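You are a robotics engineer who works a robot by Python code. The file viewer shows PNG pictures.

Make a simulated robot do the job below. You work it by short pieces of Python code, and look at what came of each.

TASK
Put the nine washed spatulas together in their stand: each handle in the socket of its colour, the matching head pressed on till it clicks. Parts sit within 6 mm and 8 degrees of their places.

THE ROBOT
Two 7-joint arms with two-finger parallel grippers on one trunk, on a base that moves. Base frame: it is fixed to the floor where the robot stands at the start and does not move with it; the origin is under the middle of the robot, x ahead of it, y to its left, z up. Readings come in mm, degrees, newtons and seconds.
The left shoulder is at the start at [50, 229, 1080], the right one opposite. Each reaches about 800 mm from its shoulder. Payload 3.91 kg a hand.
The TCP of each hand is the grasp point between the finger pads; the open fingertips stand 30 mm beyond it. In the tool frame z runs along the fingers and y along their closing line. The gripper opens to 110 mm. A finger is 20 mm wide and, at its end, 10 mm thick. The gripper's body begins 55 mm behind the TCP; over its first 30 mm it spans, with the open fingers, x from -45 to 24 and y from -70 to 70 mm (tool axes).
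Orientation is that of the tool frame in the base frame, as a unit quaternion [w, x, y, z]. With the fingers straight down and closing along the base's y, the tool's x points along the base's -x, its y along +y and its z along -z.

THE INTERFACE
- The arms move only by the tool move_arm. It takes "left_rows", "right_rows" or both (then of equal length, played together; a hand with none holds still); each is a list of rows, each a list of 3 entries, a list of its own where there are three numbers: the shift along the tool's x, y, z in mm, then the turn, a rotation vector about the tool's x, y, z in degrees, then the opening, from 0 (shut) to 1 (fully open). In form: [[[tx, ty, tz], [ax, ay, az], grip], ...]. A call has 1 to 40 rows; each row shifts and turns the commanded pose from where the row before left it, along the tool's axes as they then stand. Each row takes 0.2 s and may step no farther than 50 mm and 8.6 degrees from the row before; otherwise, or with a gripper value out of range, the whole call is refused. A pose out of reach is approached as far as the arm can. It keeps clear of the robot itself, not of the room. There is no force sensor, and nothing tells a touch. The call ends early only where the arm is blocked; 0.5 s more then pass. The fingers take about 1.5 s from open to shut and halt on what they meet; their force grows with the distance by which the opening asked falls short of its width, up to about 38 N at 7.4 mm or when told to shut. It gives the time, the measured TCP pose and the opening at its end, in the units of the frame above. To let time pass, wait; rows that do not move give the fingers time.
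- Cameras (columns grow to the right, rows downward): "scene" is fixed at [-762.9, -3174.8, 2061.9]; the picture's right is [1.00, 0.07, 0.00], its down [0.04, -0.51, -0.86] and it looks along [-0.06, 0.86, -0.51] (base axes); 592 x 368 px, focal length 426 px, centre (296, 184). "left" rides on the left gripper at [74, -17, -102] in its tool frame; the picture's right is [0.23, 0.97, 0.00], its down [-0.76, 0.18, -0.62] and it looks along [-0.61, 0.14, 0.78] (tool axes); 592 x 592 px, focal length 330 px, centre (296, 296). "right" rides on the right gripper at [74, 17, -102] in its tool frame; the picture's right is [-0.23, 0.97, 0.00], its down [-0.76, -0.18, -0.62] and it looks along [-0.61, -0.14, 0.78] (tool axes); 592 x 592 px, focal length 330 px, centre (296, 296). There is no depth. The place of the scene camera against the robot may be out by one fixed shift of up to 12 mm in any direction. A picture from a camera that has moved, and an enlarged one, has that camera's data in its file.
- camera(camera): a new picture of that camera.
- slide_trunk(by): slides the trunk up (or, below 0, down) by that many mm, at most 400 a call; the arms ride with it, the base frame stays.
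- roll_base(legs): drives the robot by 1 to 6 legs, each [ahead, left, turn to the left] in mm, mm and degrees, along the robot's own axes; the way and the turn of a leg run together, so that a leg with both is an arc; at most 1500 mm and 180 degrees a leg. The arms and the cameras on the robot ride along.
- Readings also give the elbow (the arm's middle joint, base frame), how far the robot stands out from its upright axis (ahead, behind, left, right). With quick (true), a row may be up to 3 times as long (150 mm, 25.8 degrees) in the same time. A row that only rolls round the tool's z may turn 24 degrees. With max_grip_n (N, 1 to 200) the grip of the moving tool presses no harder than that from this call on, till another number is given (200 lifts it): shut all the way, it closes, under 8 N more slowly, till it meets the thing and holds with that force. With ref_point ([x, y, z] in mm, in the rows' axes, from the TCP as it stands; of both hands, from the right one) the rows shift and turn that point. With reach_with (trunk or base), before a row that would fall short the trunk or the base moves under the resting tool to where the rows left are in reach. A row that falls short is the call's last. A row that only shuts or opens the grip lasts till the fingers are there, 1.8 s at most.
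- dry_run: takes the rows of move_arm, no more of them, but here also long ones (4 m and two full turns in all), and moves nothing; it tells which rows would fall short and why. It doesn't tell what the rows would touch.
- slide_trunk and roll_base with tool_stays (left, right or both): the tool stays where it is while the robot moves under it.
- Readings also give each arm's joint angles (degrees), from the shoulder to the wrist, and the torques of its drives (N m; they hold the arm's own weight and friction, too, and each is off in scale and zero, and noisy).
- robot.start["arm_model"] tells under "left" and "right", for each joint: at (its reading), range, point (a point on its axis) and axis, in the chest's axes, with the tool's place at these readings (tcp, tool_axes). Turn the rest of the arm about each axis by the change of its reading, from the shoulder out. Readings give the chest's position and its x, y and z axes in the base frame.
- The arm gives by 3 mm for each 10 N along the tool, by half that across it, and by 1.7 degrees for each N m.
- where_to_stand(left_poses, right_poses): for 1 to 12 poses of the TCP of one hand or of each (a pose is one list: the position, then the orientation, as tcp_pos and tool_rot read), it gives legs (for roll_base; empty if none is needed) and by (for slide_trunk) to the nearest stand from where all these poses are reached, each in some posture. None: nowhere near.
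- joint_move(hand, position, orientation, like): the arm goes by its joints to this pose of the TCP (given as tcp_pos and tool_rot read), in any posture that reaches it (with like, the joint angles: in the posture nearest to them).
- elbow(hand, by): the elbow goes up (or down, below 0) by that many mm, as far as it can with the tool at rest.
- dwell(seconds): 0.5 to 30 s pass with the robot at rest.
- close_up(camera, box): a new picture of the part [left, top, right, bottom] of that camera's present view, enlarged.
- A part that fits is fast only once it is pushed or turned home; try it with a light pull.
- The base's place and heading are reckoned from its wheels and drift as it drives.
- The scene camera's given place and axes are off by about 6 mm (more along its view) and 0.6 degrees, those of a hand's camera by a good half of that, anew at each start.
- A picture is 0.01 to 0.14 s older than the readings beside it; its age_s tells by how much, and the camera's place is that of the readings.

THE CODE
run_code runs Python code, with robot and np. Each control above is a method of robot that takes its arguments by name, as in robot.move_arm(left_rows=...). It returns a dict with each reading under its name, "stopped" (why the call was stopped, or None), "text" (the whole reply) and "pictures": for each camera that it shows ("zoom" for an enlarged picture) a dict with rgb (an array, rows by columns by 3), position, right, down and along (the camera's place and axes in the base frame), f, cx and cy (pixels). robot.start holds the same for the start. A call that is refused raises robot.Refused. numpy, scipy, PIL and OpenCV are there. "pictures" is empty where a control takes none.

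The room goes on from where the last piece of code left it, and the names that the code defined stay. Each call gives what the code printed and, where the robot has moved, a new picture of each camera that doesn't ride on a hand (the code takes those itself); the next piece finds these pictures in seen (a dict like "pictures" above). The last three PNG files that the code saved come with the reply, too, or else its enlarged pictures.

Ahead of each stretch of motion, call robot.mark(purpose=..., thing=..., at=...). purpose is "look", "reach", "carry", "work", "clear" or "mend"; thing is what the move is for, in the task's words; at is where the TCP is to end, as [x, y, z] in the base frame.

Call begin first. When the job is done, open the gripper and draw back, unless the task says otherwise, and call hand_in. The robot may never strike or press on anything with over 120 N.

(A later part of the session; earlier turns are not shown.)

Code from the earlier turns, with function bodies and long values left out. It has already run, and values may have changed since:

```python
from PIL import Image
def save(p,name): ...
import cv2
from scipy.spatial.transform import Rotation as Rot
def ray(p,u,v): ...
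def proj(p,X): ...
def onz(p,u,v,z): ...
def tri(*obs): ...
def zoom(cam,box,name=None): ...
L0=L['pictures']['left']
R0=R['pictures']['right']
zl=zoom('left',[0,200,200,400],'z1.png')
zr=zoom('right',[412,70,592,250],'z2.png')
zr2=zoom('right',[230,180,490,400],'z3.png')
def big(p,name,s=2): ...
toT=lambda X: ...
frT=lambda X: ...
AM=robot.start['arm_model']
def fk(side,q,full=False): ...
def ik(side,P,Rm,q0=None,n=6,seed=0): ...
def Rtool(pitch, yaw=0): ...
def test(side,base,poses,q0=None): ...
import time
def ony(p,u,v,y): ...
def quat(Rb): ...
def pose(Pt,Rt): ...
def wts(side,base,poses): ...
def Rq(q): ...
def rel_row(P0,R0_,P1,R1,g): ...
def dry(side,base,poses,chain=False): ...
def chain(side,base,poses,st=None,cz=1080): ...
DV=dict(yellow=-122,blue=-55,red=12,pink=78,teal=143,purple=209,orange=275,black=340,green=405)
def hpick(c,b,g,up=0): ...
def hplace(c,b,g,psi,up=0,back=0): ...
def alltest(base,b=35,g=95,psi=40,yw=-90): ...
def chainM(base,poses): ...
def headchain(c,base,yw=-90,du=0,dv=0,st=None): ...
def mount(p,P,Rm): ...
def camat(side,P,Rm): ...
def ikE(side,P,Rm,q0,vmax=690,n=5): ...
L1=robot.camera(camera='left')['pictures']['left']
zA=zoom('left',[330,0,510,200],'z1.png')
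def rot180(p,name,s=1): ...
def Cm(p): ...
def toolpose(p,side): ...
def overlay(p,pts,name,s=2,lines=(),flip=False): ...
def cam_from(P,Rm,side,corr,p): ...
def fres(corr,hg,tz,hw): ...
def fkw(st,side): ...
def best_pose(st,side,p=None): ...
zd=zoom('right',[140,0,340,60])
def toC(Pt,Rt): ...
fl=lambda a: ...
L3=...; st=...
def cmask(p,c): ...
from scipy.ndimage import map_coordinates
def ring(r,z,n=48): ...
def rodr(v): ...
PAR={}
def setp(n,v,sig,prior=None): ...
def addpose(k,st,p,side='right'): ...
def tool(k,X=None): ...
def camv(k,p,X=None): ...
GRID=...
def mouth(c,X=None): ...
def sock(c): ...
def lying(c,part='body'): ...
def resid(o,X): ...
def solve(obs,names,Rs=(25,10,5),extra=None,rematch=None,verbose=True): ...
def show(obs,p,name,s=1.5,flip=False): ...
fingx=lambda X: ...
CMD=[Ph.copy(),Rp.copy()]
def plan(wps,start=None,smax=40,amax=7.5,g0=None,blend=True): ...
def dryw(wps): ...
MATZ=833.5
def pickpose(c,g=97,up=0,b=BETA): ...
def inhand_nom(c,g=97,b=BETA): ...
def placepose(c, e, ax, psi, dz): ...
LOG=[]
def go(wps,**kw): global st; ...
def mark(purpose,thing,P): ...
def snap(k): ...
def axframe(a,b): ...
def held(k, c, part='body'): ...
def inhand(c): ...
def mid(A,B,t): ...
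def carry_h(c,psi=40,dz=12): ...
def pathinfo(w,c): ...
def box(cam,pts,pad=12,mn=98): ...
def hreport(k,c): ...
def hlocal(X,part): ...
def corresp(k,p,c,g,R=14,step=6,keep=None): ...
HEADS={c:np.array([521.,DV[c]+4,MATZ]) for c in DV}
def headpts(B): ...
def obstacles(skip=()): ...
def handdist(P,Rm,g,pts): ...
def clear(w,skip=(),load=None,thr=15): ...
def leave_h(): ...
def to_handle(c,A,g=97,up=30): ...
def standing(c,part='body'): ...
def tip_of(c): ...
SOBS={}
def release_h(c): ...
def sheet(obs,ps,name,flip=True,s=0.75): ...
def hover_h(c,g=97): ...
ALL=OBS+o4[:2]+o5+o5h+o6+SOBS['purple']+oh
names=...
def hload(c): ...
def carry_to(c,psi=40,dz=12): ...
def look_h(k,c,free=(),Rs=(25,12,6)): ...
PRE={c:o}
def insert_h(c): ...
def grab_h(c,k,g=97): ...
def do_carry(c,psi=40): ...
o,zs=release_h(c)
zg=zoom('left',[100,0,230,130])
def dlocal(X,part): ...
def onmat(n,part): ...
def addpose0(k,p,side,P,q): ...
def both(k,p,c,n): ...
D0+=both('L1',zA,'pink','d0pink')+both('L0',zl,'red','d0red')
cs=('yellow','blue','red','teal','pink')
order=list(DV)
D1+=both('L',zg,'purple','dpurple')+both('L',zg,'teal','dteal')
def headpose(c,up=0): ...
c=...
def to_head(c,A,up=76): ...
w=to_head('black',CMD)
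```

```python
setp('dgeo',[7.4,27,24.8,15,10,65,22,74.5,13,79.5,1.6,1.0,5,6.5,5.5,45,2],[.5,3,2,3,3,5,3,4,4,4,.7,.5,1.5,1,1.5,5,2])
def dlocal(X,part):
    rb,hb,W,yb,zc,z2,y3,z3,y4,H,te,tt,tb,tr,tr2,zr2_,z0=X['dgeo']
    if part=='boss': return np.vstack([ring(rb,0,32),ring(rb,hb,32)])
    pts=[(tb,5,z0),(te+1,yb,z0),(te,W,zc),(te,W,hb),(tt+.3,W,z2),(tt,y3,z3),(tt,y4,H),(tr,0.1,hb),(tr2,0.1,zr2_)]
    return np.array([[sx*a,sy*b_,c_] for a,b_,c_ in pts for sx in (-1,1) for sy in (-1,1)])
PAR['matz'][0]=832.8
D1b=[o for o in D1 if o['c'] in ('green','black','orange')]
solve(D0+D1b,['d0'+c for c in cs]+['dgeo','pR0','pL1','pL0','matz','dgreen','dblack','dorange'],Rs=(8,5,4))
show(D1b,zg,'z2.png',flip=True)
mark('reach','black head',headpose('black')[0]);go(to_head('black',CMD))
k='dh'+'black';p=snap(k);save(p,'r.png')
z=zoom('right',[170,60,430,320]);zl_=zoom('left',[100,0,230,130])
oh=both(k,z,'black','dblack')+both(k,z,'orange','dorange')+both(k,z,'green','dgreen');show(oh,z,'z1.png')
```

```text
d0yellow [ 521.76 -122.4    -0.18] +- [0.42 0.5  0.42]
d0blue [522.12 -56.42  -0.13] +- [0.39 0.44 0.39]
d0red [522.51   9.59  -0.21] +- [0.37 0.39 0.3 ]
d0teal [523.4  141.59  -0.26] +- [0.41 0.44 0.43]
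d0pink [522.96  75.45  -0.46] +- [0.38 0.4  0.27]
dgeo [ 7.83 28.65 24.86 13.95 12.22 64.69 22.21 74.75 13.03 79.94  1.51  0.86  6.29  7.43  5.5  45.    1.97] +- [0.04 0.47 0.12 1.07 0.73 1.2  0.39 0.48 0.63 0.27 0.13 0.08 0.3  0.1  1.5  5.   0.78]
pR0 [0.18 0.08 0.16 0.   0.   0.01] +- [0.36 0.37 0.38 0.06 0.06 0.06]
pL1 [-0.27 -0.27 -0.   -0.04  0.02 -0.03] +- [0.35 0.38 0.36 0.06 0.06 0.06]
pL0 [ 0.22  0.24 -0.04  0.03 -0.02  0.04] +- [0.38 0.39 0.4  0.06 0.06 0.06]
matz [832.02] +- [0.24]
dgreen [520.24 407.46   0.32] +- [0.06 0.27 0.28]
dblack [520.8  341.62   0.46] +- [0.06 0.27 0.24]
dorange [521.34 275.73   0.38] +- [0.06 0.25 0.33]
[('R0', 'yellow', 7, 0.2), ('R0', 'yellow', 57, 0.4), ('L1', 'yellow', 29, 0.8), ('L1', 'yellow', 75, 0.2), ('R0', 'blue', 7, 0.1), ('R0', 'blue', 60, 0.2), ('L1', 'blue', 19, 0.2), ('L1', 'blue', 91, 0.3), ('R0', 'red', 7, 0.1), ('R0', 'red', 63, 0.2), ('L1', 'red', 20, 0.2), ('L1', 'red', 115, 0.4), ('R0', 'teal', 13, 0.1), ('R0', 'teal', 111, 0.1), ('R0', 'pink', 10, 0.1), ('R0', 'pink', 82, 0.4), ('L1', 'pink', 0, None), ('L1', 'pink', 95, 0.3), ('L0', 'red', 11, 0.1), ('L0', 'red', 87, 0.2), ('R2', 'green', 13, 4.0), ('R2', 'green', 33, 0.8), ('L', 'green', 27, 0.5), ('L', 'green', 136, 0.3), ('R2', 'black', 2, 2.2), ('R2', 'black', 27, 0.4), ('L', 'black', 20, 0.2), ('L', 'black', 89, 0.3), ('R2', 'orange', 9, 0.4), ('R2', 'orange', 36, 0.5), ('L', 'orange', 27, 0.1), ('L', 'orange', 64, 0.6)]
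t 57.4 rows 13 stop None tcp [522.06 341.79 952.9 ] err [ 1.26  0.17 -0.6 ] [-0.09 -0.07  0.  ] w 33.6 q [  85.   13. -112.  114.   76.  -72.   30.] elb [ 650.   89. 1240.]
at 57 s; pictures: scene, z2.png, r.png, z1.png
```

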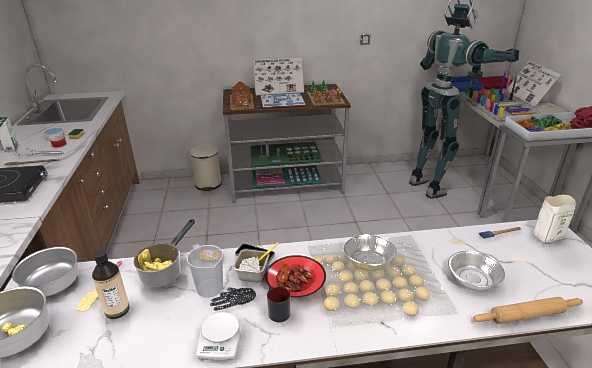

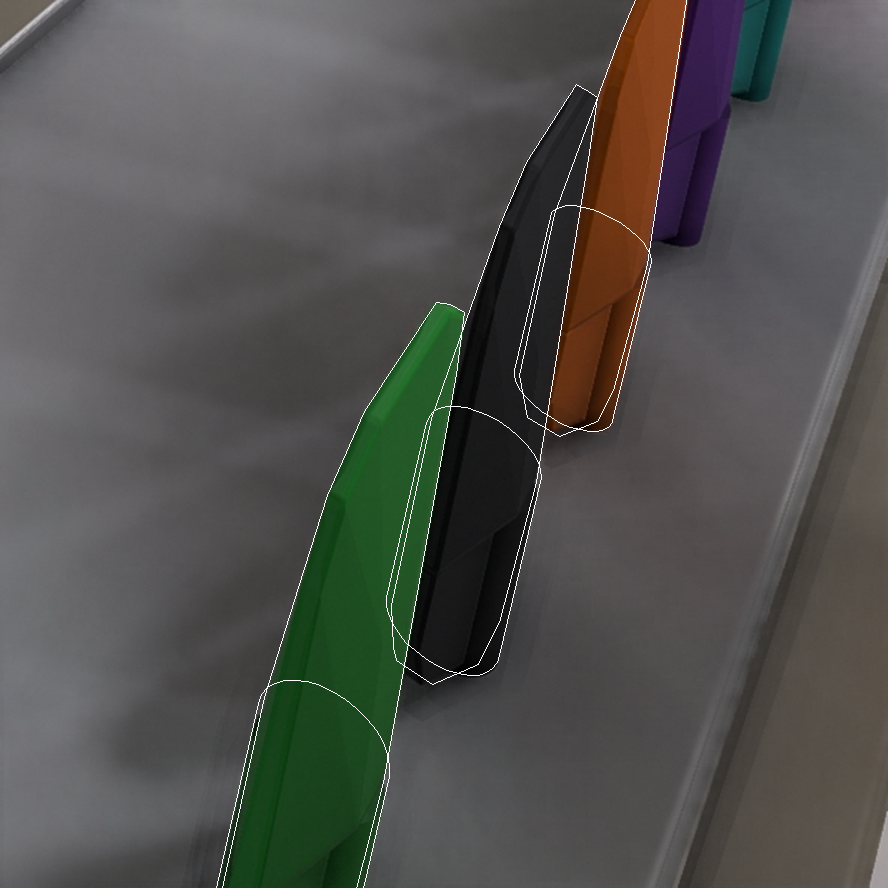

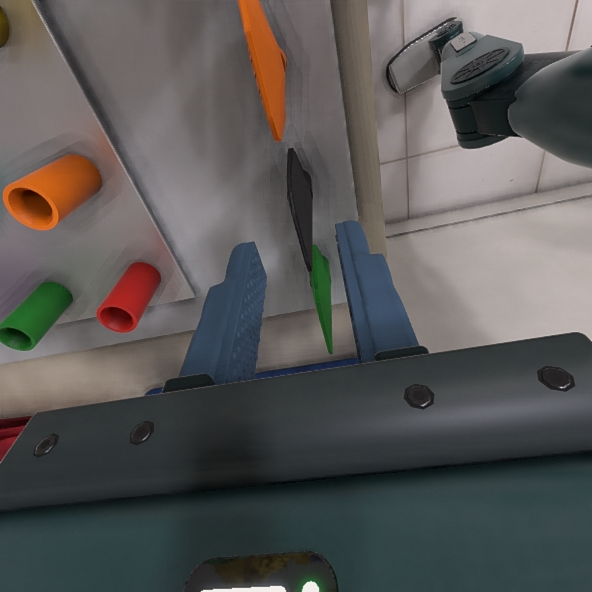

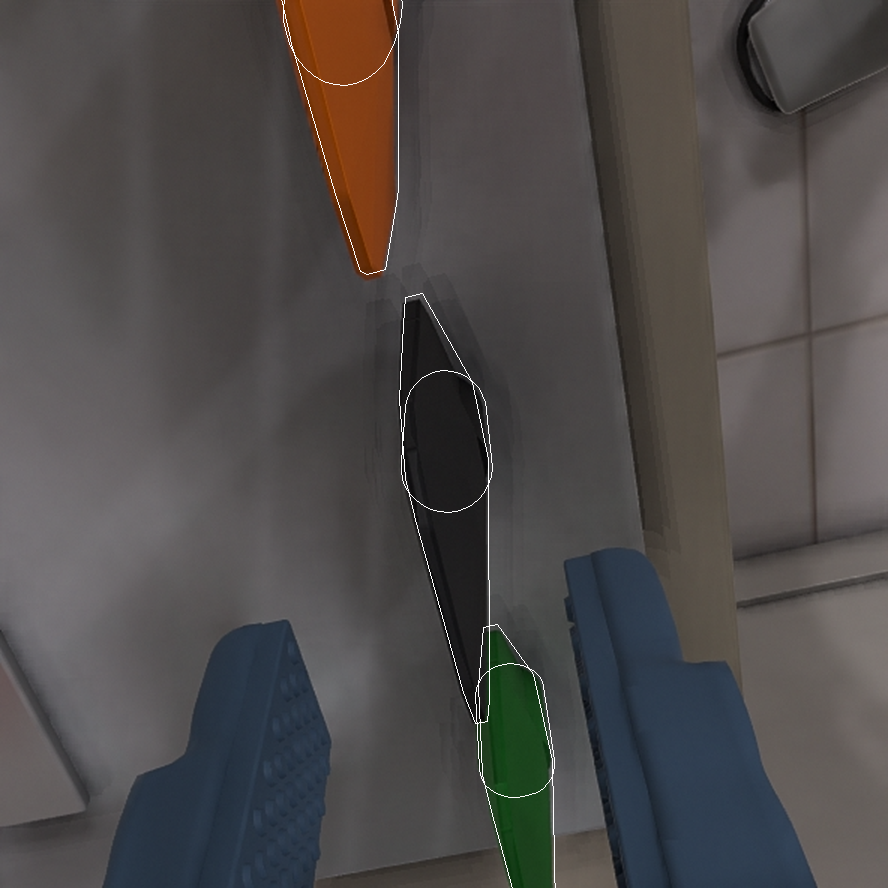

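```python
zs_=zoom('right',[0,145,210,355]);zo_=zoom('right',[190,0,340,150])
oh+=[dict(k=k,p=zs_,c=a,g=sock(a)) for a in ('orange','red','green')]+both(k,zo_,'orange','dorange')
solve(oh,['p'+k],Rs=(12,6),verbose=False)
ALL2=ALL+D0+D1b+oh+SOBS['pink']+PRE['pink']
names2=names+['d0'+c for c in cs]+['dgeo','pR0','pL1','pL0','matz','dgreen','dblack','dorange','p'+k,'spink','prelpink','pprepink','ipink']
t=time.time();solve(ALL2,names2,Rs=(5,),extra=fingx,rematch=oh+D1b,verbose=False);print(time.time()-t)
for n in ('mright','mleft','stand','dgeo','matz','dblack','dorange','dgreen','p'+k): print(n,PAR[n])
print([(o['c'],len(o['co']),round(float(np.median(np.abs(resid(o,PAR)))),1)) for o in oh if len(o['co'])])
print('tool-cmd',tool(k)[0]-CMD[0],Rot.from_matrix(tool(k)[1]@CMD[1].T).as_rotvec(degrees=True))
show(oh,z,'z1.png')
```

```text
112.85881304740906
mright [-0.2  -0.64  4.82  0.21 -0.21  0.06]
mleft [ 1.2  -3.64 -1.21  0.06  0.28  0.04]
stand [736.22 305.86 888.21   0.54]
dgeo [ 7.77 28.09 24.84 13.85 12.72 64.99 22.19 74.73 12.9  79.93  1.45  0.85  5.85  7.42  5.55 44.85  1.89]
matz [832.56]
dblack [521.02 341.78   0.51]
dorange [521.6  275.97   0.51]
dgreen [520.43 407.59   0.43]
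pdhblack [-0.25 -0.15  0.47 -0.01  0.02 -0.03]
[('black', 14, 1.1), ('black', 74, 0.2), ('orange', 14, 0.7), ('orange', 64, 0.2), ('green', 20, 0.2), ('green', 45, 0.7), ('orange', 117, 0.4), ('red', 97, 0.2), ('green', 57, 0.2), ('orange', 35, 0.2), ('orange', 174, 0.4)]
tool-cmd [ 1.05 -0.06 -0.14] [-0.07 -0.02 -0.07]
at 57 s; pictures: z1.png
```

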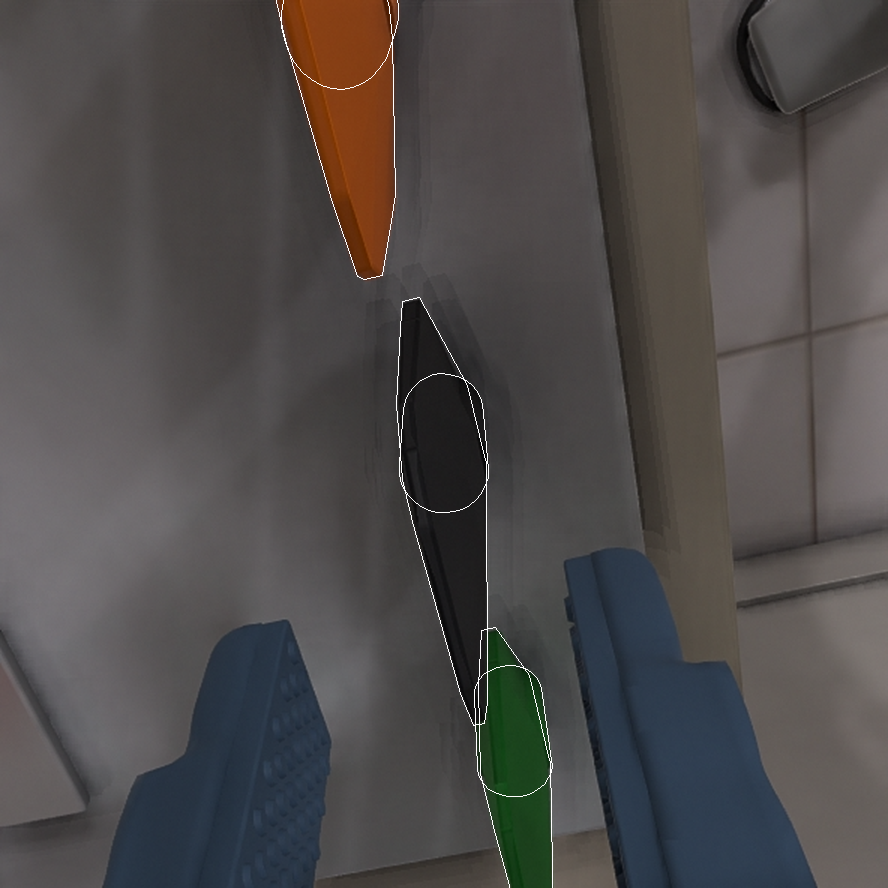

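```python
MATZ=832.6;DZ=42
for i,c in enumerate(order):
    if c not in ('black','orange','green'): setp('d'+c,PAR['dorange']+np.array([0.58,-65.8,0])*(6-i),[1.5,1.5,1.])
for c in HEADS: HEADS[c]=np.array([*PAR['d'+c][:2],MATZ])
def headpose(c,up=0):
    d=PAR['d'+c];return np.array([d[0],d[1],MATZ+DZ+up]),Rtool(0,90+d[2])
RH0=Rtool(0,90).T   # head axes in the tool frame
def heldhead(k,c,part):
    def g(X):
        h=X['j'+c];P,Rm=tool(k,X);return P+(h[:3]+dlocal(X,part)@(rodr(h[3:])@RH0).T)@Rm.T
    return g
def headworld(k,c):
    h=PAR['j'+c];P,Rm=tool(k);return P+Rm@h[:3],Rm@rodr(h[3:])@RH0
def grab_d(c,k):
    B=tool(k)[0]-CMD[0];P,Rm=headpose(c)
    go([(P-B+[0,0,20],Rm,0.27,20),(P-B,Rm,0.25,10),(P-B,Rm,0.0)])
    w=st['right_gripper_width'];assert 11<w<17,w
    HEADS.pop(c);setp('j'+c,[0,0,DZ,0,0,0],[1,.5,1,1,1.5,2])
c='black';grab_d(c,'dh'+c)
mark('carry','black head',tip_of(c)+[0,0,DZ-24])
go([(CMD[0]+[0,0,12],CMD[1],0,6),(CMD[0]+[0,0,40],CMD[1],0,14)])
k='dl'+c;p=snap(k)
z=zoom('right',box(camv(k,p),heldhead(k,c,'blade')(PAR),20));zl_=zoom('left',box(camv('L',L3),np.vstack([heldhead(k,c,'blade')(PAR),[521,342,825]])))
o=[dict(k=k,p=z,c=c,g=heldhead(k,c,a)) for a in ('boss','blade')]+[dict(k='L',p=zl_,c=c,g=heldhead(k,c,a)) for a in ('boss','blade')]
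show(o,z,'z1.png');show(o,zl_,'z2.png',flip=True);save(p,'r.png')
```

```text
t 59.2 rows 6 stop None tcp [520.54 343.25 874.1 ] err [ 0.57  1.41 -0.64] [-0.16  0.02 -0.04] w 14.3 q [  77.   10. -118.  105.   68.  -66.   29.] elb [ 636.   99. 1197.]
t 60.4 rows 4 stop None tcp [520.01 342.24 915.6 ] err [0.04 0.4  0.86] [-0.14  0.18 -0.04] w 14.3 q [  81.   12. -114.  111.   71.  -69.   30.] elb [ 641.   94. 1216.]
at 60 s; pictures: scene, z1.png, z2.png, r.png
```

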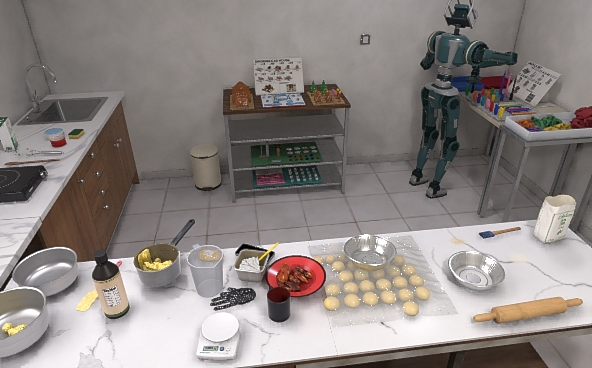

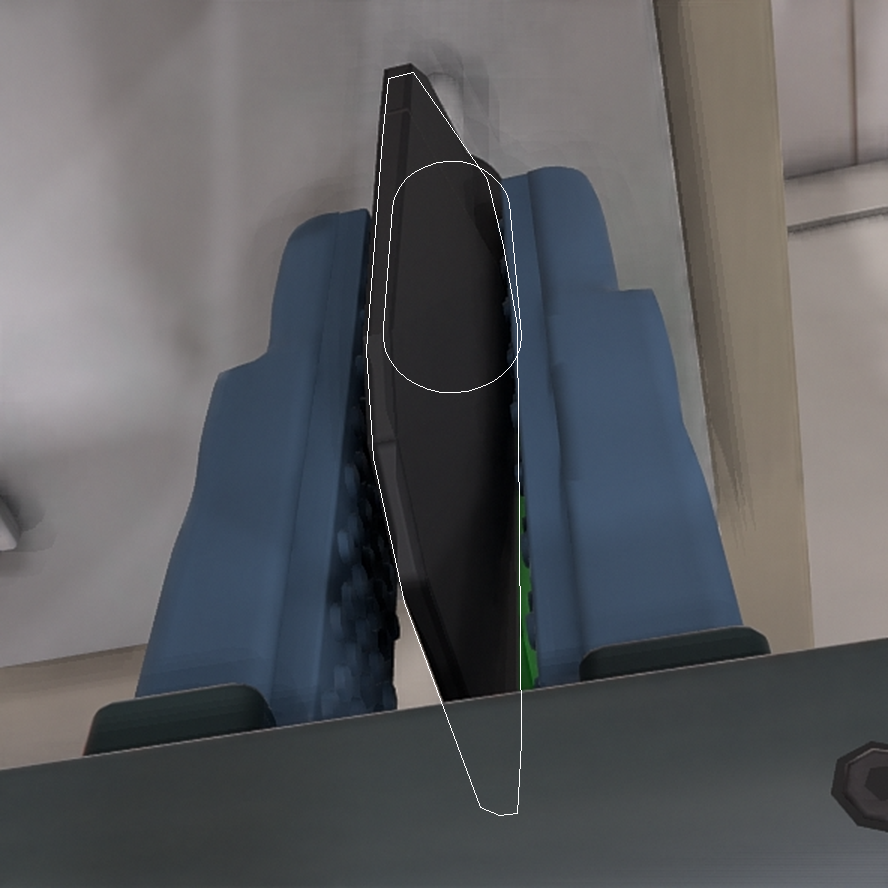

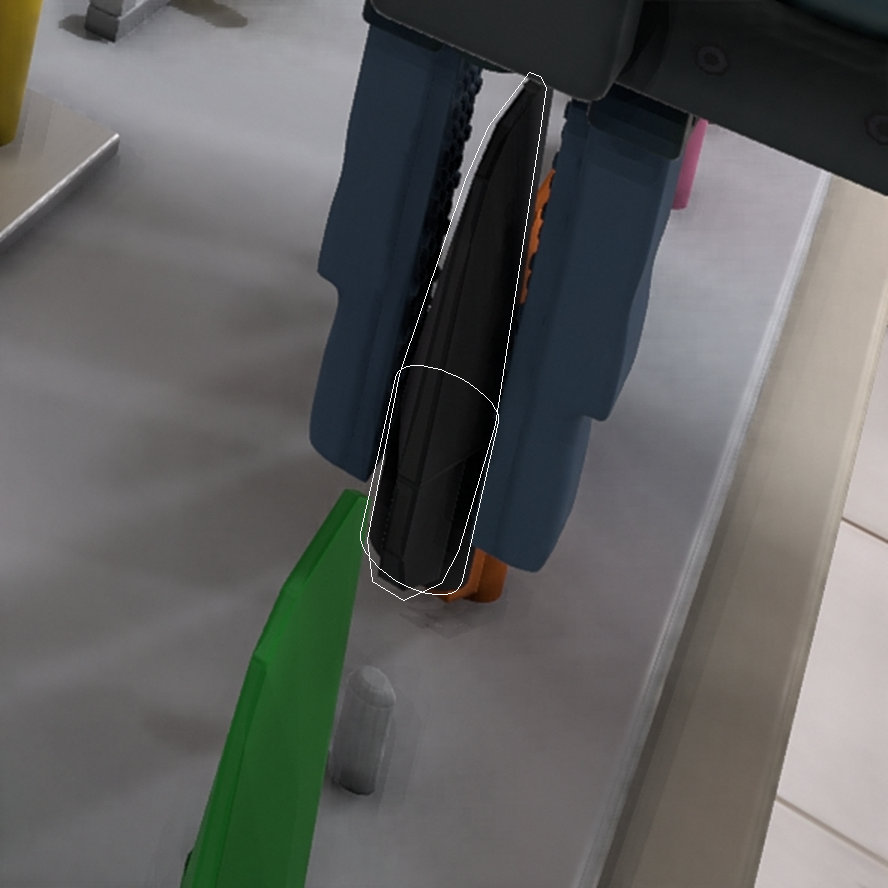

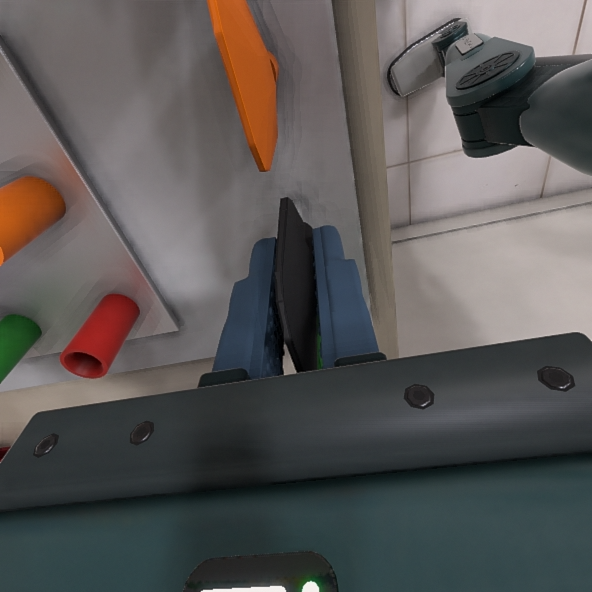

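```python
solve(o,['j'+c,'p'+k],Rs=(14,6));DL={c:o}
def dload(c):
    h=PAR['j'+c];pts=headpts(np.zeros(3));pts[:,:3]=h[:3]+pts[:,:3]@(rodr(h[3:])@RH0).T;return pts
def head_target(c,dz):
    h=PAR['j'+c];Rm=rodr([0,0,PAR['stand'][3]])@(rodr(h[3:])@RH0).T
    return tip_of(c)+[0,0,dz]-Rm@h[:3],Rm
def carry_d_plan(c,A,dz=9):
    B=head_target(c,dz);d=B[0]-A[0]
    w=[(A[0]+[35,d[1]*.04,45],mid(A,B,.1)[1],0,30),
       (np.array([A[0][0]+max(.4*d[0],70),A[0][1]+.45*d[1],B[0][2]-25]),mid(A,B,.5)[1],0),
       (np.array([B[0][0]-.22*d[0],B[0][1]-.15*d[1],B[0][2]+18]),mid(A,B,.9)[1],0),
       (B[0]+[-.05*d[0],-.03*d[1],12],B[1],0,30),(B[0],B[1],0,12)]
    return w
def look_d(k,c,Rs=(20,10,5),free=None):
    p=snap(k);cr=camv(k,p);cl=camv('L',L3)
    zh_=zoom('right',box(cr,np.vstack([heldhead(k,c,'blade')(PAR),standing(c,'tip')(PAR)]),15))
    zw_=zoom('right',[100,0,500,400])
    zl_=zoom('left',box(cl,np.vstack([heldhead(k,c,'blade')(PAR),tip_of(c)-[0,0,45]]),8))
    o=[dict(k=kk,p=pp,c=c,g=heldhead(k,c,a)) for a in ('boss','blade') for kk,pp in ((k,zh_),('L',zl_))]
    o+=[dict(k='L',p=zl_,c=c,g=standing(c,a)) for a in ('body','tip')]
    for a in GRID:
        if a==c: continue
        q=proj(cr,mouth(a))
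        if 0<q[0]<592 and 0<q[1]<330: o.append(dict(k=k,p=p,c=a,g=sock(a)))
    return o,(zh_,zl_,p)
def dreport(k,c):
    B,Rh=headworld(k,c);d=B-tip_of(c);rv=Rot.from_matrix(Rh).as_rotvec(degrees=True)
    print('base-tip',d,'head rot',rv,'tool-cmd',tool(k)[0]-CMD[0]);return d,rv
w=carry_d_plan(c,CMD);res=clear(w,load=dload(c));print([np.round(a[0]) for a in w]);assert min(v[0] for v in res.values())>2
go(w)
k='dp'+c;o,zs=look_d(k,c);show(o,zs[0],'z1.png');show(o,zs[1],'z2.png',flip=True);show(o,zs[2],'z3.png')
```

```text
jblack [ 1.57 -0.17 42.1   0.14  0.15 -0.08] +- [0.3  0.13 0.37 0.11 0.63 0.24]
pdlblack [-0.73 -0.18  0.06 -0.    0.02 -0.  ] +- [0.14 0.43 0.4  0.07 0.07 0.07]
[('dlblack', 'black', 26, 3.0), ('dlblack', 'black', 139, 1.6), ('L', 'black', 42, 0.9), ('L', 'black', 109, 0.7)]
rows 14 close: {'stand black': (8.0, 'load', 13), 'head orange': (11.9, 'load', 0)}
every row is in reach
[array([555., 337., 960.]), array([ 639.,  291., 1068.]), array([ 751.,  245., 1111.]), array([ 802.,  232., 1105.]), array([ 816.,  228., 1093.])]
t 63.9 rows 14 stop None tcp [ 815.64  229.86 1093.3 ] err [-0.79  1.53  0.19] [ 0.19 -0.01  0.  ] w 14.3 q [  98.   32. -101.   75.   98.  -85.  -32.] elb [ 642.  -17. 1307.]
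at 64 s; pictures: scene, z1.png, z2.png, z3.png
```

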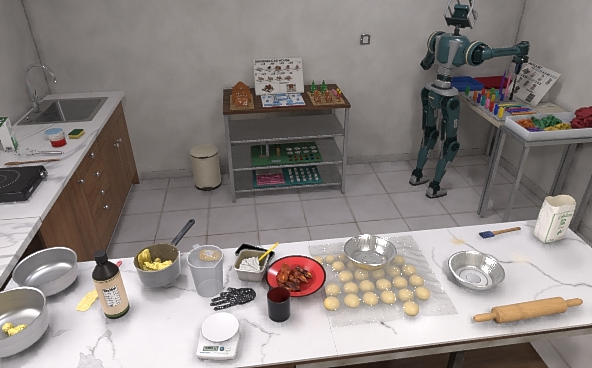

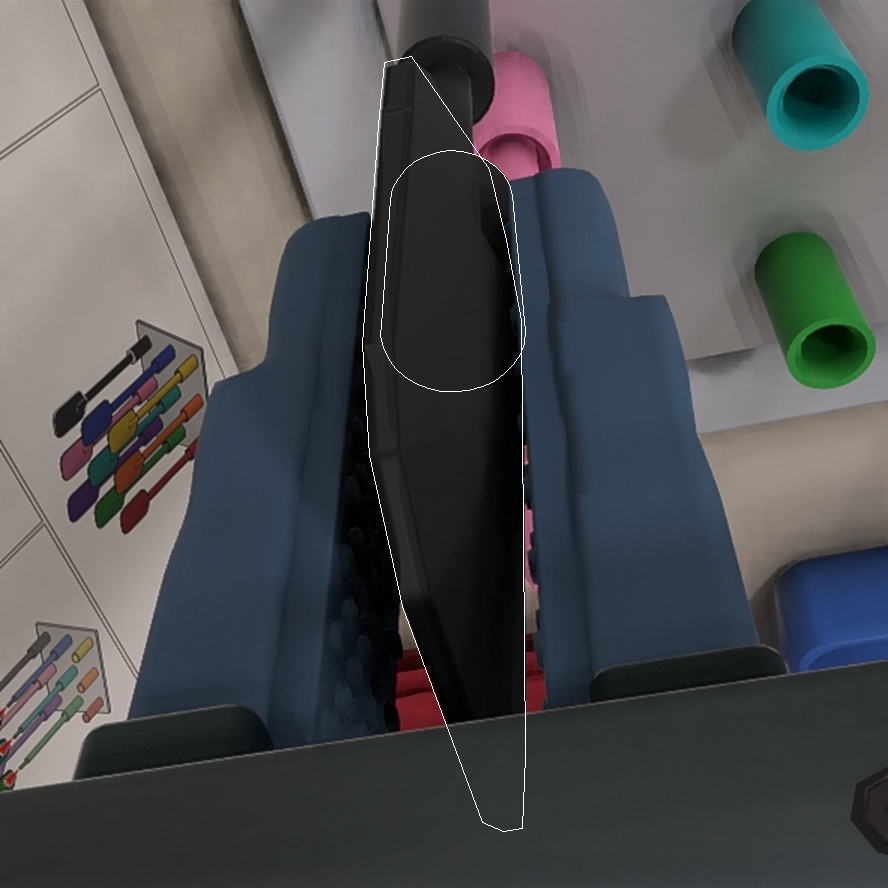

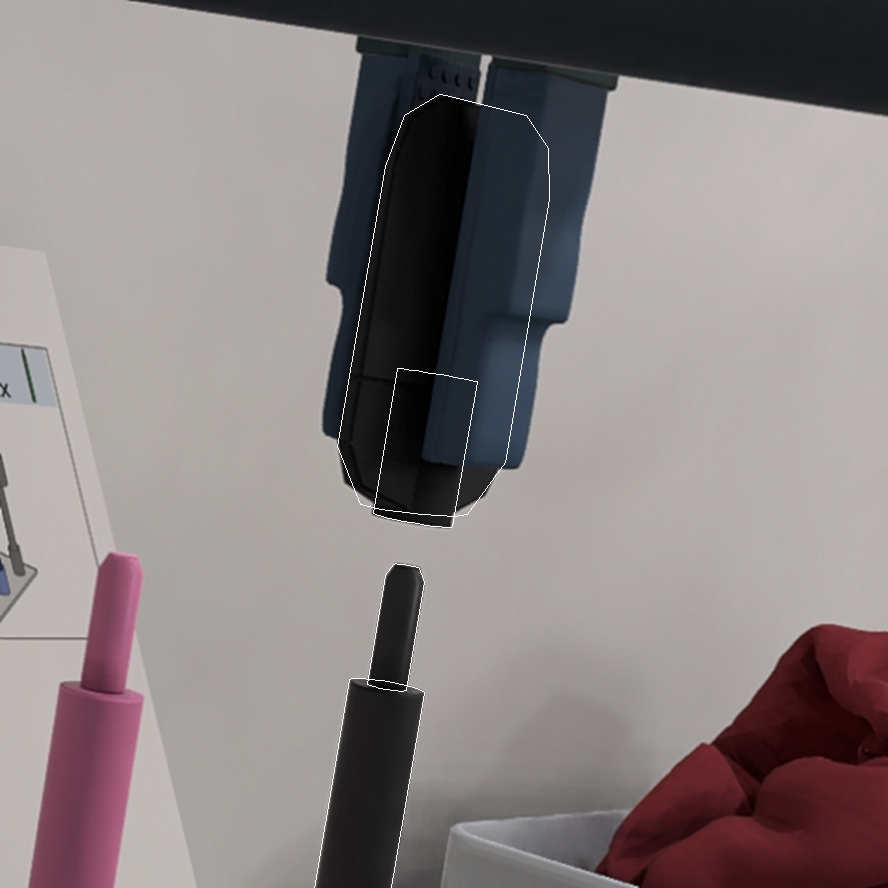

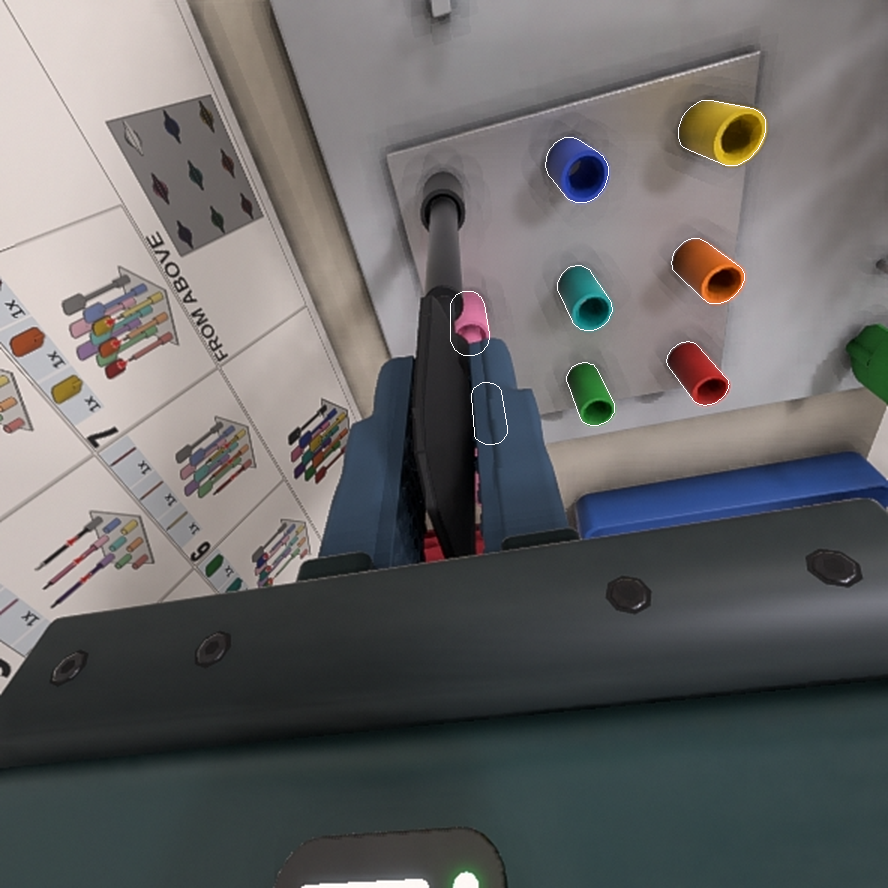

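```python
def dlocal(X,part):
    rb,hb,W,yb,zc,z2,y3,z3,y4,H,te,tt,tb,tr,tr2,zr2_,z0=X['dgeo']
    if part=='boss': return np.vstack([ring(rb,0,32),ring(rb,hb,32)])
    pts=[(tb,5,1.5),(te+1,yb,z0),(te,W,zc),(te,W,hb),(tt+.3,W,z2),(tt,y3,z3),(tt,y4,H),(tr,0.1,hb),(tr2,0.1,zr2_)]
    return np.array([[sx*a,sy*b_,c_] for a,b_,c_ in pts for sx in (-1,1) for sy in (-1,1)])
g_=PAR['dgeo'].copy();g_[3]=21;g_[16]=6.5;g_[4]=14.5;setp('dgeo',g_,[.2,1,.3,2,2,1,.5,.5,.5,.4,.3,.2,1,.3,1,3,2])
zw=zoom('right',[340,40,560,300]);o=[x for x in o if x['p'] is not zs[2]]+[dict(k=k,p=zw,c=a,g=sock(a)) for a in ('blue','teal','green','yellow','orange','red')]
lowk=lambda X,n:X[2]<tip_of('black')[2]-30 and X[2]>900
solve(o+D1b+oh+D0,['p'+k,'j'+c,'s'+c,'dgeo'],Rs=(8,5),verbose=False);print(PAR['dgeo'],PAR['j'+c],PAR['s'+c],PAR['p'+k])
print([(x['k'],x['c'],len(x['co']),round(float(np.median(np.abs(resid(x,PAR)))),1)) for x in o if len(x['co'])])
dreport(k,c)
zz=zoom('left',box(camv('L',L3),[tip_of(c)+[0,0,25],tip_of(c)-[0,0,25]],5,50));o2=[dict(k='L',p=zz,c=c,g=g) for g in (heldhead(k,c,'boss'),heldhead(k,c,'blade'),standing(c,'tip'))];show(o2,zz,'z1.png',flip=True)
zy=zoom('right',[250,100,370,220]);o3=[dict(k=k,p=zy,c=c,g=g) for g in (heldhead(k,c,'blade'),standing(c,'tip'),standing(c),sock(c))];show(o3,zy,'z2.png')
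```

```text
[ 7.77 28.1  24.91 19.22 13.86 64.97 22.2  74.74 12.91 79.9   1.4   0.85  5.85  7.46  5.56 44.77  6.46] [ 1.79 -0.3  42.01  0.18  1.19  0.06] [-0.04 -0.05  0.2   0.32 -0.56] [ 0.39  0.09 -0.15 -0.07 -0.02  0.02]
[('dpblack', 'black', 18, 1.9), ('L', 'black', 14, 0.2), ('dpblack', 'black', 107, 0.8), ('L', 'black', 65, 1.3), ('L', 'black', 47, 0.2), ('L', 'black', 30, 0.1), ('dpblack', 'blue', 40, 0.2), ('dpblack', 'teal', 39, 0.2), ('dpblack', 'green', 36, 0.3), ('dpblack', 'yellow', 62, 0.2), ('dpblack', 'orange', 53, 0.1), ('dpblack', 'red', 48, 0.2)]
base-tip [-1.86  3.73  9.5 ] head rot [-0.96 -0.07  0.43] tool-cmd [-0.47  1.63  0.17]
at 64 s; pictures: z1.png, z2.png
```

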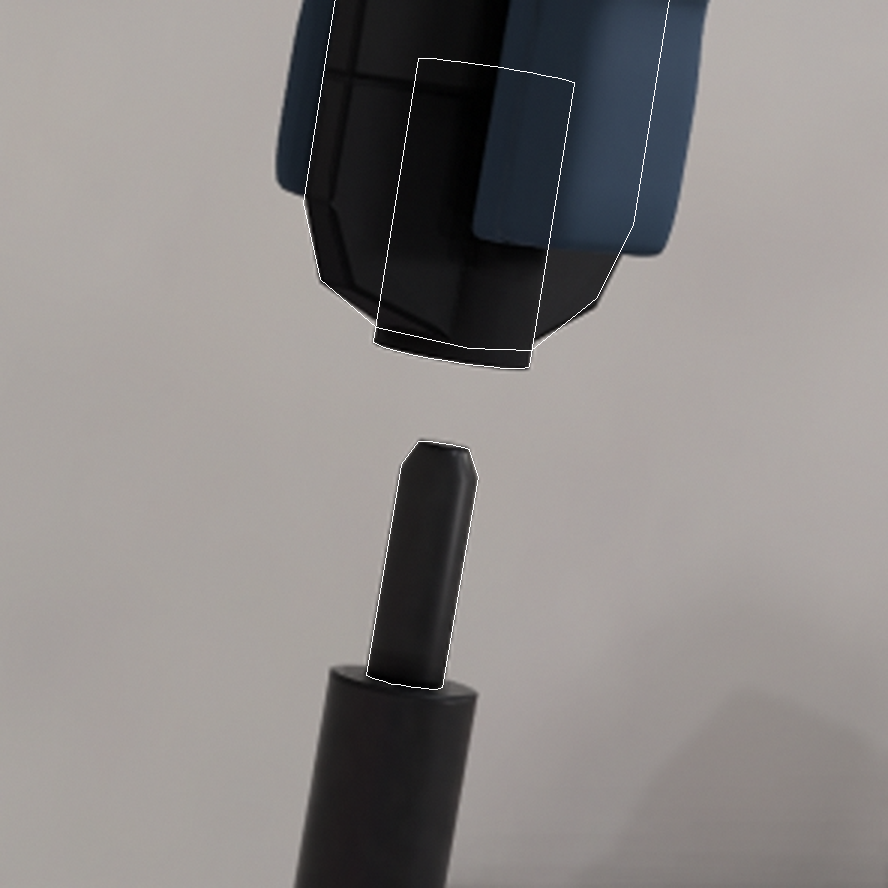

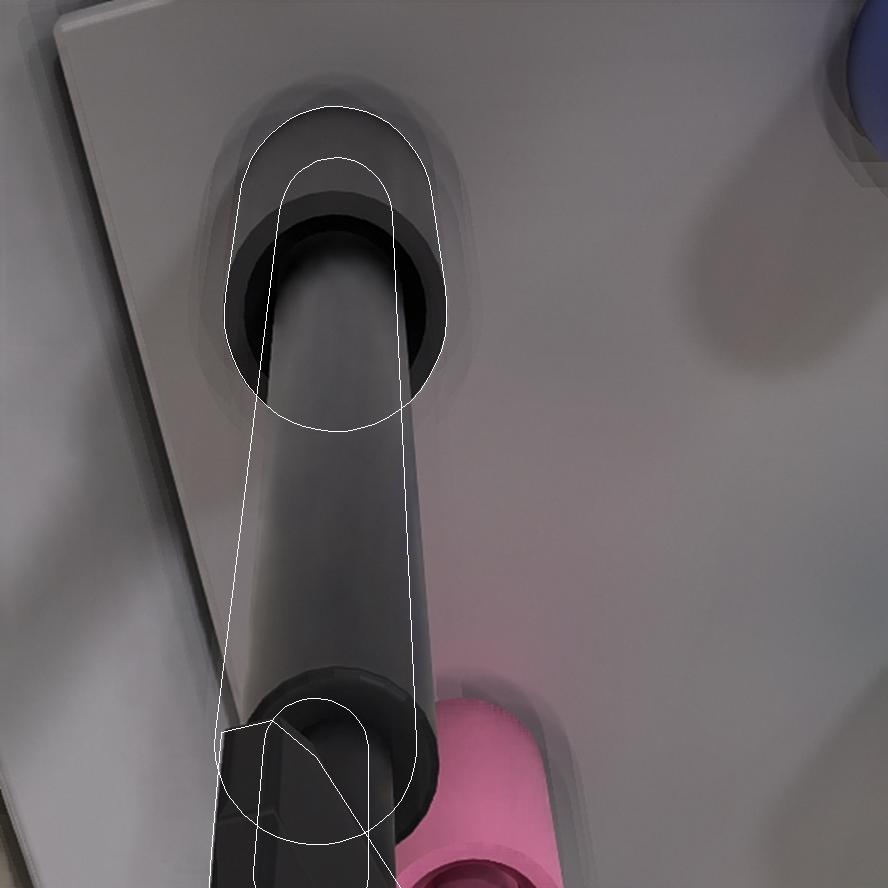

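```python
_corresp0=corresp
def corresp(k,p,c,g,R=14,step=6,keep=None):
    if c is not None: return _corresp0(k,p,c,g,R,step,keep)
    cam=camv(k,p);X3=g(PAR);q=proj(cam,X3);idx=cv2.convexHull(q.astype(np.float32),returnPoints=False).ravel();ctr=q[idx].mean(0)
    if '_b' not in p: p['_b']=cv2.GaussianBlur(np.asarray(p['rgb']).astype(np.float32),(0,0),0.7)
    im=p['_b'];H,W=im.shape[:2];out=[];acc=0;ts=np.arange(-R-2,R+2.01,.5);dep=(X3-cam['position'])@cam['along']
    for i,j in zip(idx,np.roll(idx,-1)):
        e=q[j]-q[i];l=np.linalg.norm(e)
        if l<1e-6: continue
        n=np.array([e[1],-e[0]])/l
        if n@(q[i]-ctr)<0: n=-n
        while acc<l:
            a=acc/l;acc+=step;x=q[i]+a*e;a3=a/dep[j]/(a/dep[j]+(1-a)/dep[i])
            if keep and not keep(X3[i]*(1-a3)+X3[j]*a3,n): continue
            s=x+ts[:,None]*n
            if s.min()<1 or s[:,0].max()>W-2 or s[:,1].max()>H-2: continue
            pr_=np.stack([map_coordinates(im[...,ch],[s[:,1]-.5,s[:,0]-.5],order=1) for ch in range(3)],1)
            gm=np.r_[0,np.linalg.norm(pr_[2:]-pr_[:-2],axis=1),0];tp=4+int(np.argmax(gm[4:-4]))
            if gm[tp]<5: continue
            w=gm[tp-3:tp+4]**2;out.append((i,j,a3,n[0],n[1],n@x+(w*ts[tp-3:tp+4]).sum()/w.sum()))
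        acc-=l
    return np.array(out).reshape(-1,6)
PAR['s'+c][:]=[-.31,.05,.43,-.04,.05]
def shoulder_ring(c):
    def g(X): return standing(c)(X)[96:]
    return g
camside=lambda X,n:n[1]<-.35
oe=[dict(k=k,p=zy,c=None,g=shoulder_ring(c),keep=lambda X,n:n[1]<.3 and n[0]>-.6)]
solve(o+SOBS[c]+DL[c],['p'+k,'j'+c,'s'+c,'prel'+c,'pdl'+c],Rs=(8,5),rematch=o,verbose=False);dreport(k,c);print(PAR['j'+c],PAR['s'+c])
show(o3,zy,'z1.png')
solve(o+oe+SOBS[c]+DL[c],['p'+k,'j'+c,'s'+c,'prel'+c,'pdl'+c],Rs=(8,5),rematch=o+oe);dreport(k,c)
show(o3,zy,'z2.png')
```

```text
base-tip [-0.17  1.33  9.34] head rot [-1.18 -0.17  0.5 ] tool-cmd [-0.5   1.62  0.16]
[ 1.96 -0.42 42.01  0.27  1.41 -0.01] [-0.24  0.1   0.33 -0.07  0.03]
pdpblack [ 0.47  0.28 -0.04 -0.1  -0.02  0.05] +- [0.16 0.2  0.23 0.04 0.04 0.04]
jblack [ 1.92 -0.37 42.1   0.25  1.2  -0.05] +- [0.21 0.1  0.23 0.09 0.37 0.17]
sblack [-0.28  0.22  0.19 -0.01 -0.09] +- [0.22 0.24 0.17 0.09 0.1 ]
prelblack [-0.37  0.35 -0.05  0.04  0.03  0.01] +- [0.34 0.26 0.31 0.06 0.07 0.07]
pdlblack [-0.87 -0.12 -0.01 -0.    0.02 -0.  ] +- [0.12 0.4  0.34 0.07 0.07 0.07]
[('dpblack', 'black', 21, 1.6), ('L', 'black', 13, 0.2), ('dpblack', 'black', 105, 1.0), ('L', 'black', 65, 1.2), ('L', 'black', 47, 0.3), ('L', 'black', 31, 0.1), ('dpblack', 'blue', 40, 0.2), ('dpblack', 'teal', 39, 0.2), ('dpblack', 'green', 36, 0.3), ('dpblack', 'yellow', 62, 0.3), ('dpblack', 'orange', 53, 0.2), ('dpblack', 'red', 48, 0.2), ('dpblack', None, 28, 0.2)]
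base-tip [-0.29  1.83  9.51] head rot [-1.   -0.14  0.57] tool-cmd [-0.39  1.83  0.28]
at 64 s; pictures: z1.png, z2.png
```

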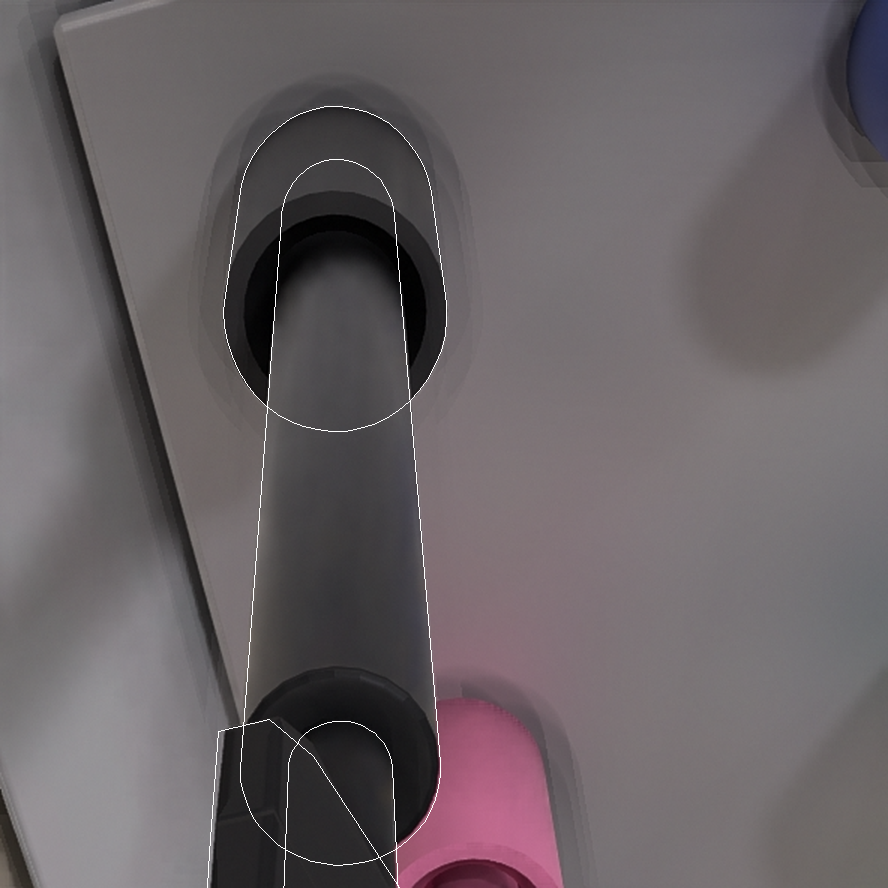

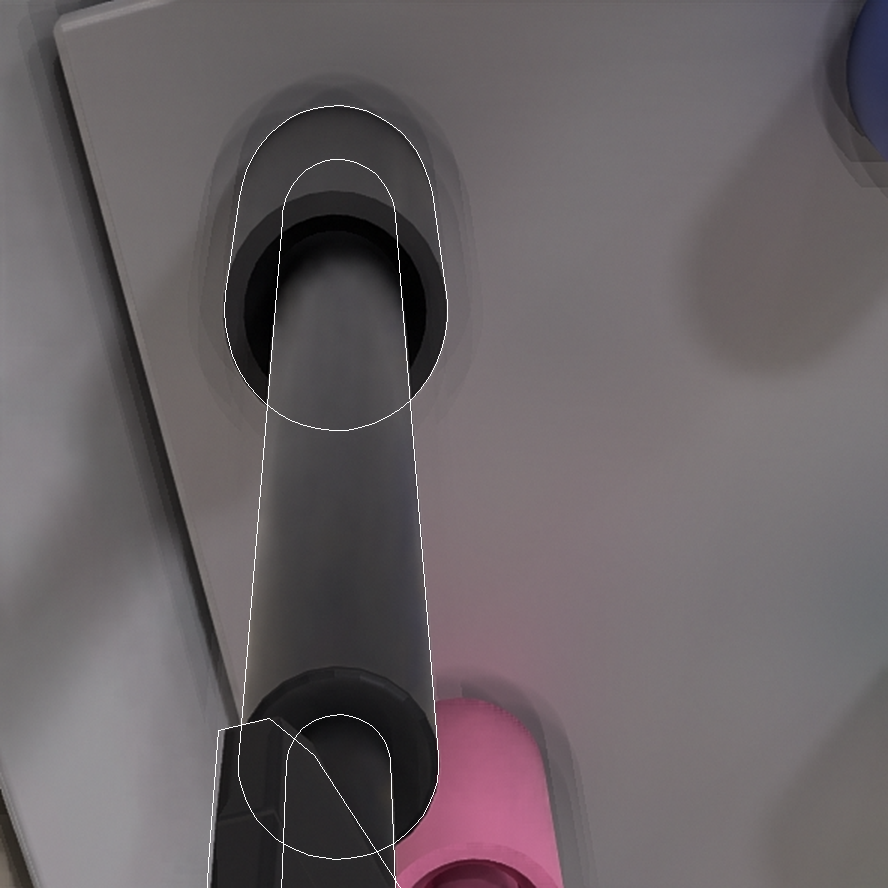

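```python
d,rv=dreport(k,c);d=np.array([-.25,1.6,9.45])
dR=rodr([.5,0,0]);h=PAR['j'+c]
R1_=dR@CMD[1];P0=CMD[0]-d+(CMD[1]@h[:3]-R1_@h[:3])
mark('work','black head',P0-[0,0,27])
go([(P0+[0,0,3],R1_,0,7),(P0-[0,0,6],R1_,0,3),(P0-[0,0,27],R1_,0,5.3)])
def gapshot(c,name):
    zz=zoom('left',box(camv('L',L3),[tip_of(c)+[0,0,10],tip_of(c)-[0,0,45]],5,50))
    show([dict(k='L',p=zz,c=c,g=standing(c))],zz,name,1.2,True);return zz
g1=gapshot(c,'z1.png');print(LOG[-2][-1],LOG[-1][-1])
```

```text
base-tip [-0.29  1.83  9.51] head rot [-1.   -0.14  0.57] tool-cmd [-0.39  1.83  0.28]
t 65.9 rows 8 stop None tcp [ 818.03  226.78 1061.9 ] err [1.35 0.41 5.23] [ 0.24 -0.15  0.07] w 14.3 q [  95.   33. -103.   75.   97.  -80.  -33.] elb [ 644.  -18. 1296.]
[19.31, -0.01, 7.76, -0.5, 0.04, 0.01, 0.17] [14.6, 0.39, 5.15, -0.24, -0.04, 0.0, 0.08]
at 66 s; pictures: scene, z1.png
```

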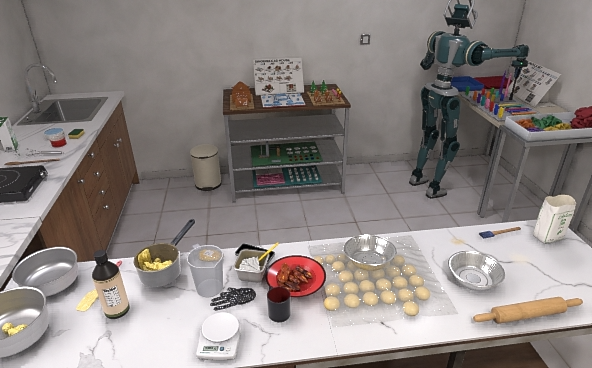

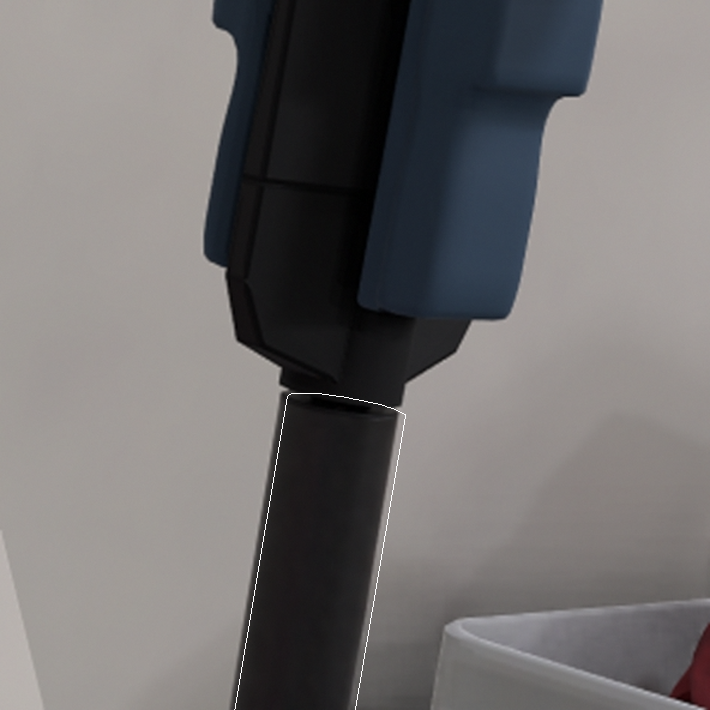

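```python
go([(CMD[0]-[0.6,0,5],CMD[1],0,2.5)])
g2=gapshot(c,'z1.png');print(LOG[-1][-1])
```

```text
t 66.7 rows 3 stop None tcp [ 817.64  228.29 1060.6 ] err [1.57 1.92 8.93] [ 0.3 -0.4  0. ] w 14.3 q [  95.   32. -103.   75.   97.  -80.  -33.] elb [ 641.  -16. 1292.]
time: 66.7
left_tcp_pos: [408.8, 689.8, 1082.7]
left_tool_rot: [0.357, 0.371, 0.843, -0.157]
left_gripper_width: 110.2
left_joint angles: [13.8, 36.3, 4.6, 118.7, 83.7, -98.5, -42.5]
left_joint torques: [7.85, 6.07, 3.59, 2.97, 0.4, 0.52, 0.0]
left_elbow: [85.4, 727.2, 1038.7]
right_tcp_pos: [749.2, 399.2, 1060.6]
right_tool_rot: [-0.007, 0.782, -0.623, -0.005]
right_gripper_width: 14.3
right_joint angles: [94.9, 32.5, -103.0, 75.2, 97.1, -80.2, -32.7]
right_joint torques: [10.41, -0.33, 3.31, -0.02, -0.02, 0.09, 0.09]
right_elbow: [628.9, 122.8, 1291.9]
right joints allow a turn about the tool's z of: [200.0, -140.0]
trunk travel left (down, up): [-496.0, 7.0]
robot x, y, heading: [168.4, 304.1, 28.8]
stands out: [616.0, 295.0, 482.0, 448.0]
chest position: [168.3, 303.4, 1275.4]
chest axes: [[0.8781, 0.4785, 0.0014], [-0.4785, 0.8781, -0.0004], [-0.0014, -0.0003, 1.0]]
Traceback (most recent call last):
  File "code60", line 2, in <module>
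    go([(CMD[0]-[0.6,0,5],CMD[1],0,2.5)])
    ~~^^^^^^^^^^^^^^^^^^^^^^^^^^^^^^^^^^^
  File "code36", line 15, in go
    if r['stopped'] or np.linalg.norm(dP)>6: print(r['text']);raise RuntimeError('move fell short')
                                                              ^^^^^^^^^^^^^^^^^^^^^^^^^^^^^^^^^^^^^
RuntimeError: move fell short
at 67 s; pictures: scene
```

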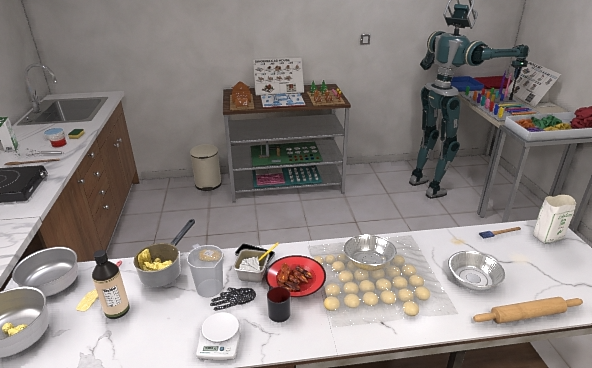

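```python
g2=gapshot(c,'z1.png')
a=np.hstack([g1['rgb'][230:430,180:400],g2['rgb'][230:430,180:400]]);Image.fromarray(a.astype(np.uint8)).rotate(180).resize((1320,600),Image.LANCZOS).save('z2.png')
a=np.hstack([g1['rgb'][170:370,200:420],g2['rgb'][170:370,200:420]]);Image.fromarray(a.astype(np.uint8)).rotate(180).resize((1320,600),Image.LANCZOS).save('z2.png')
```

```text
at 67 s; pictures: z1.png, z2.png
```

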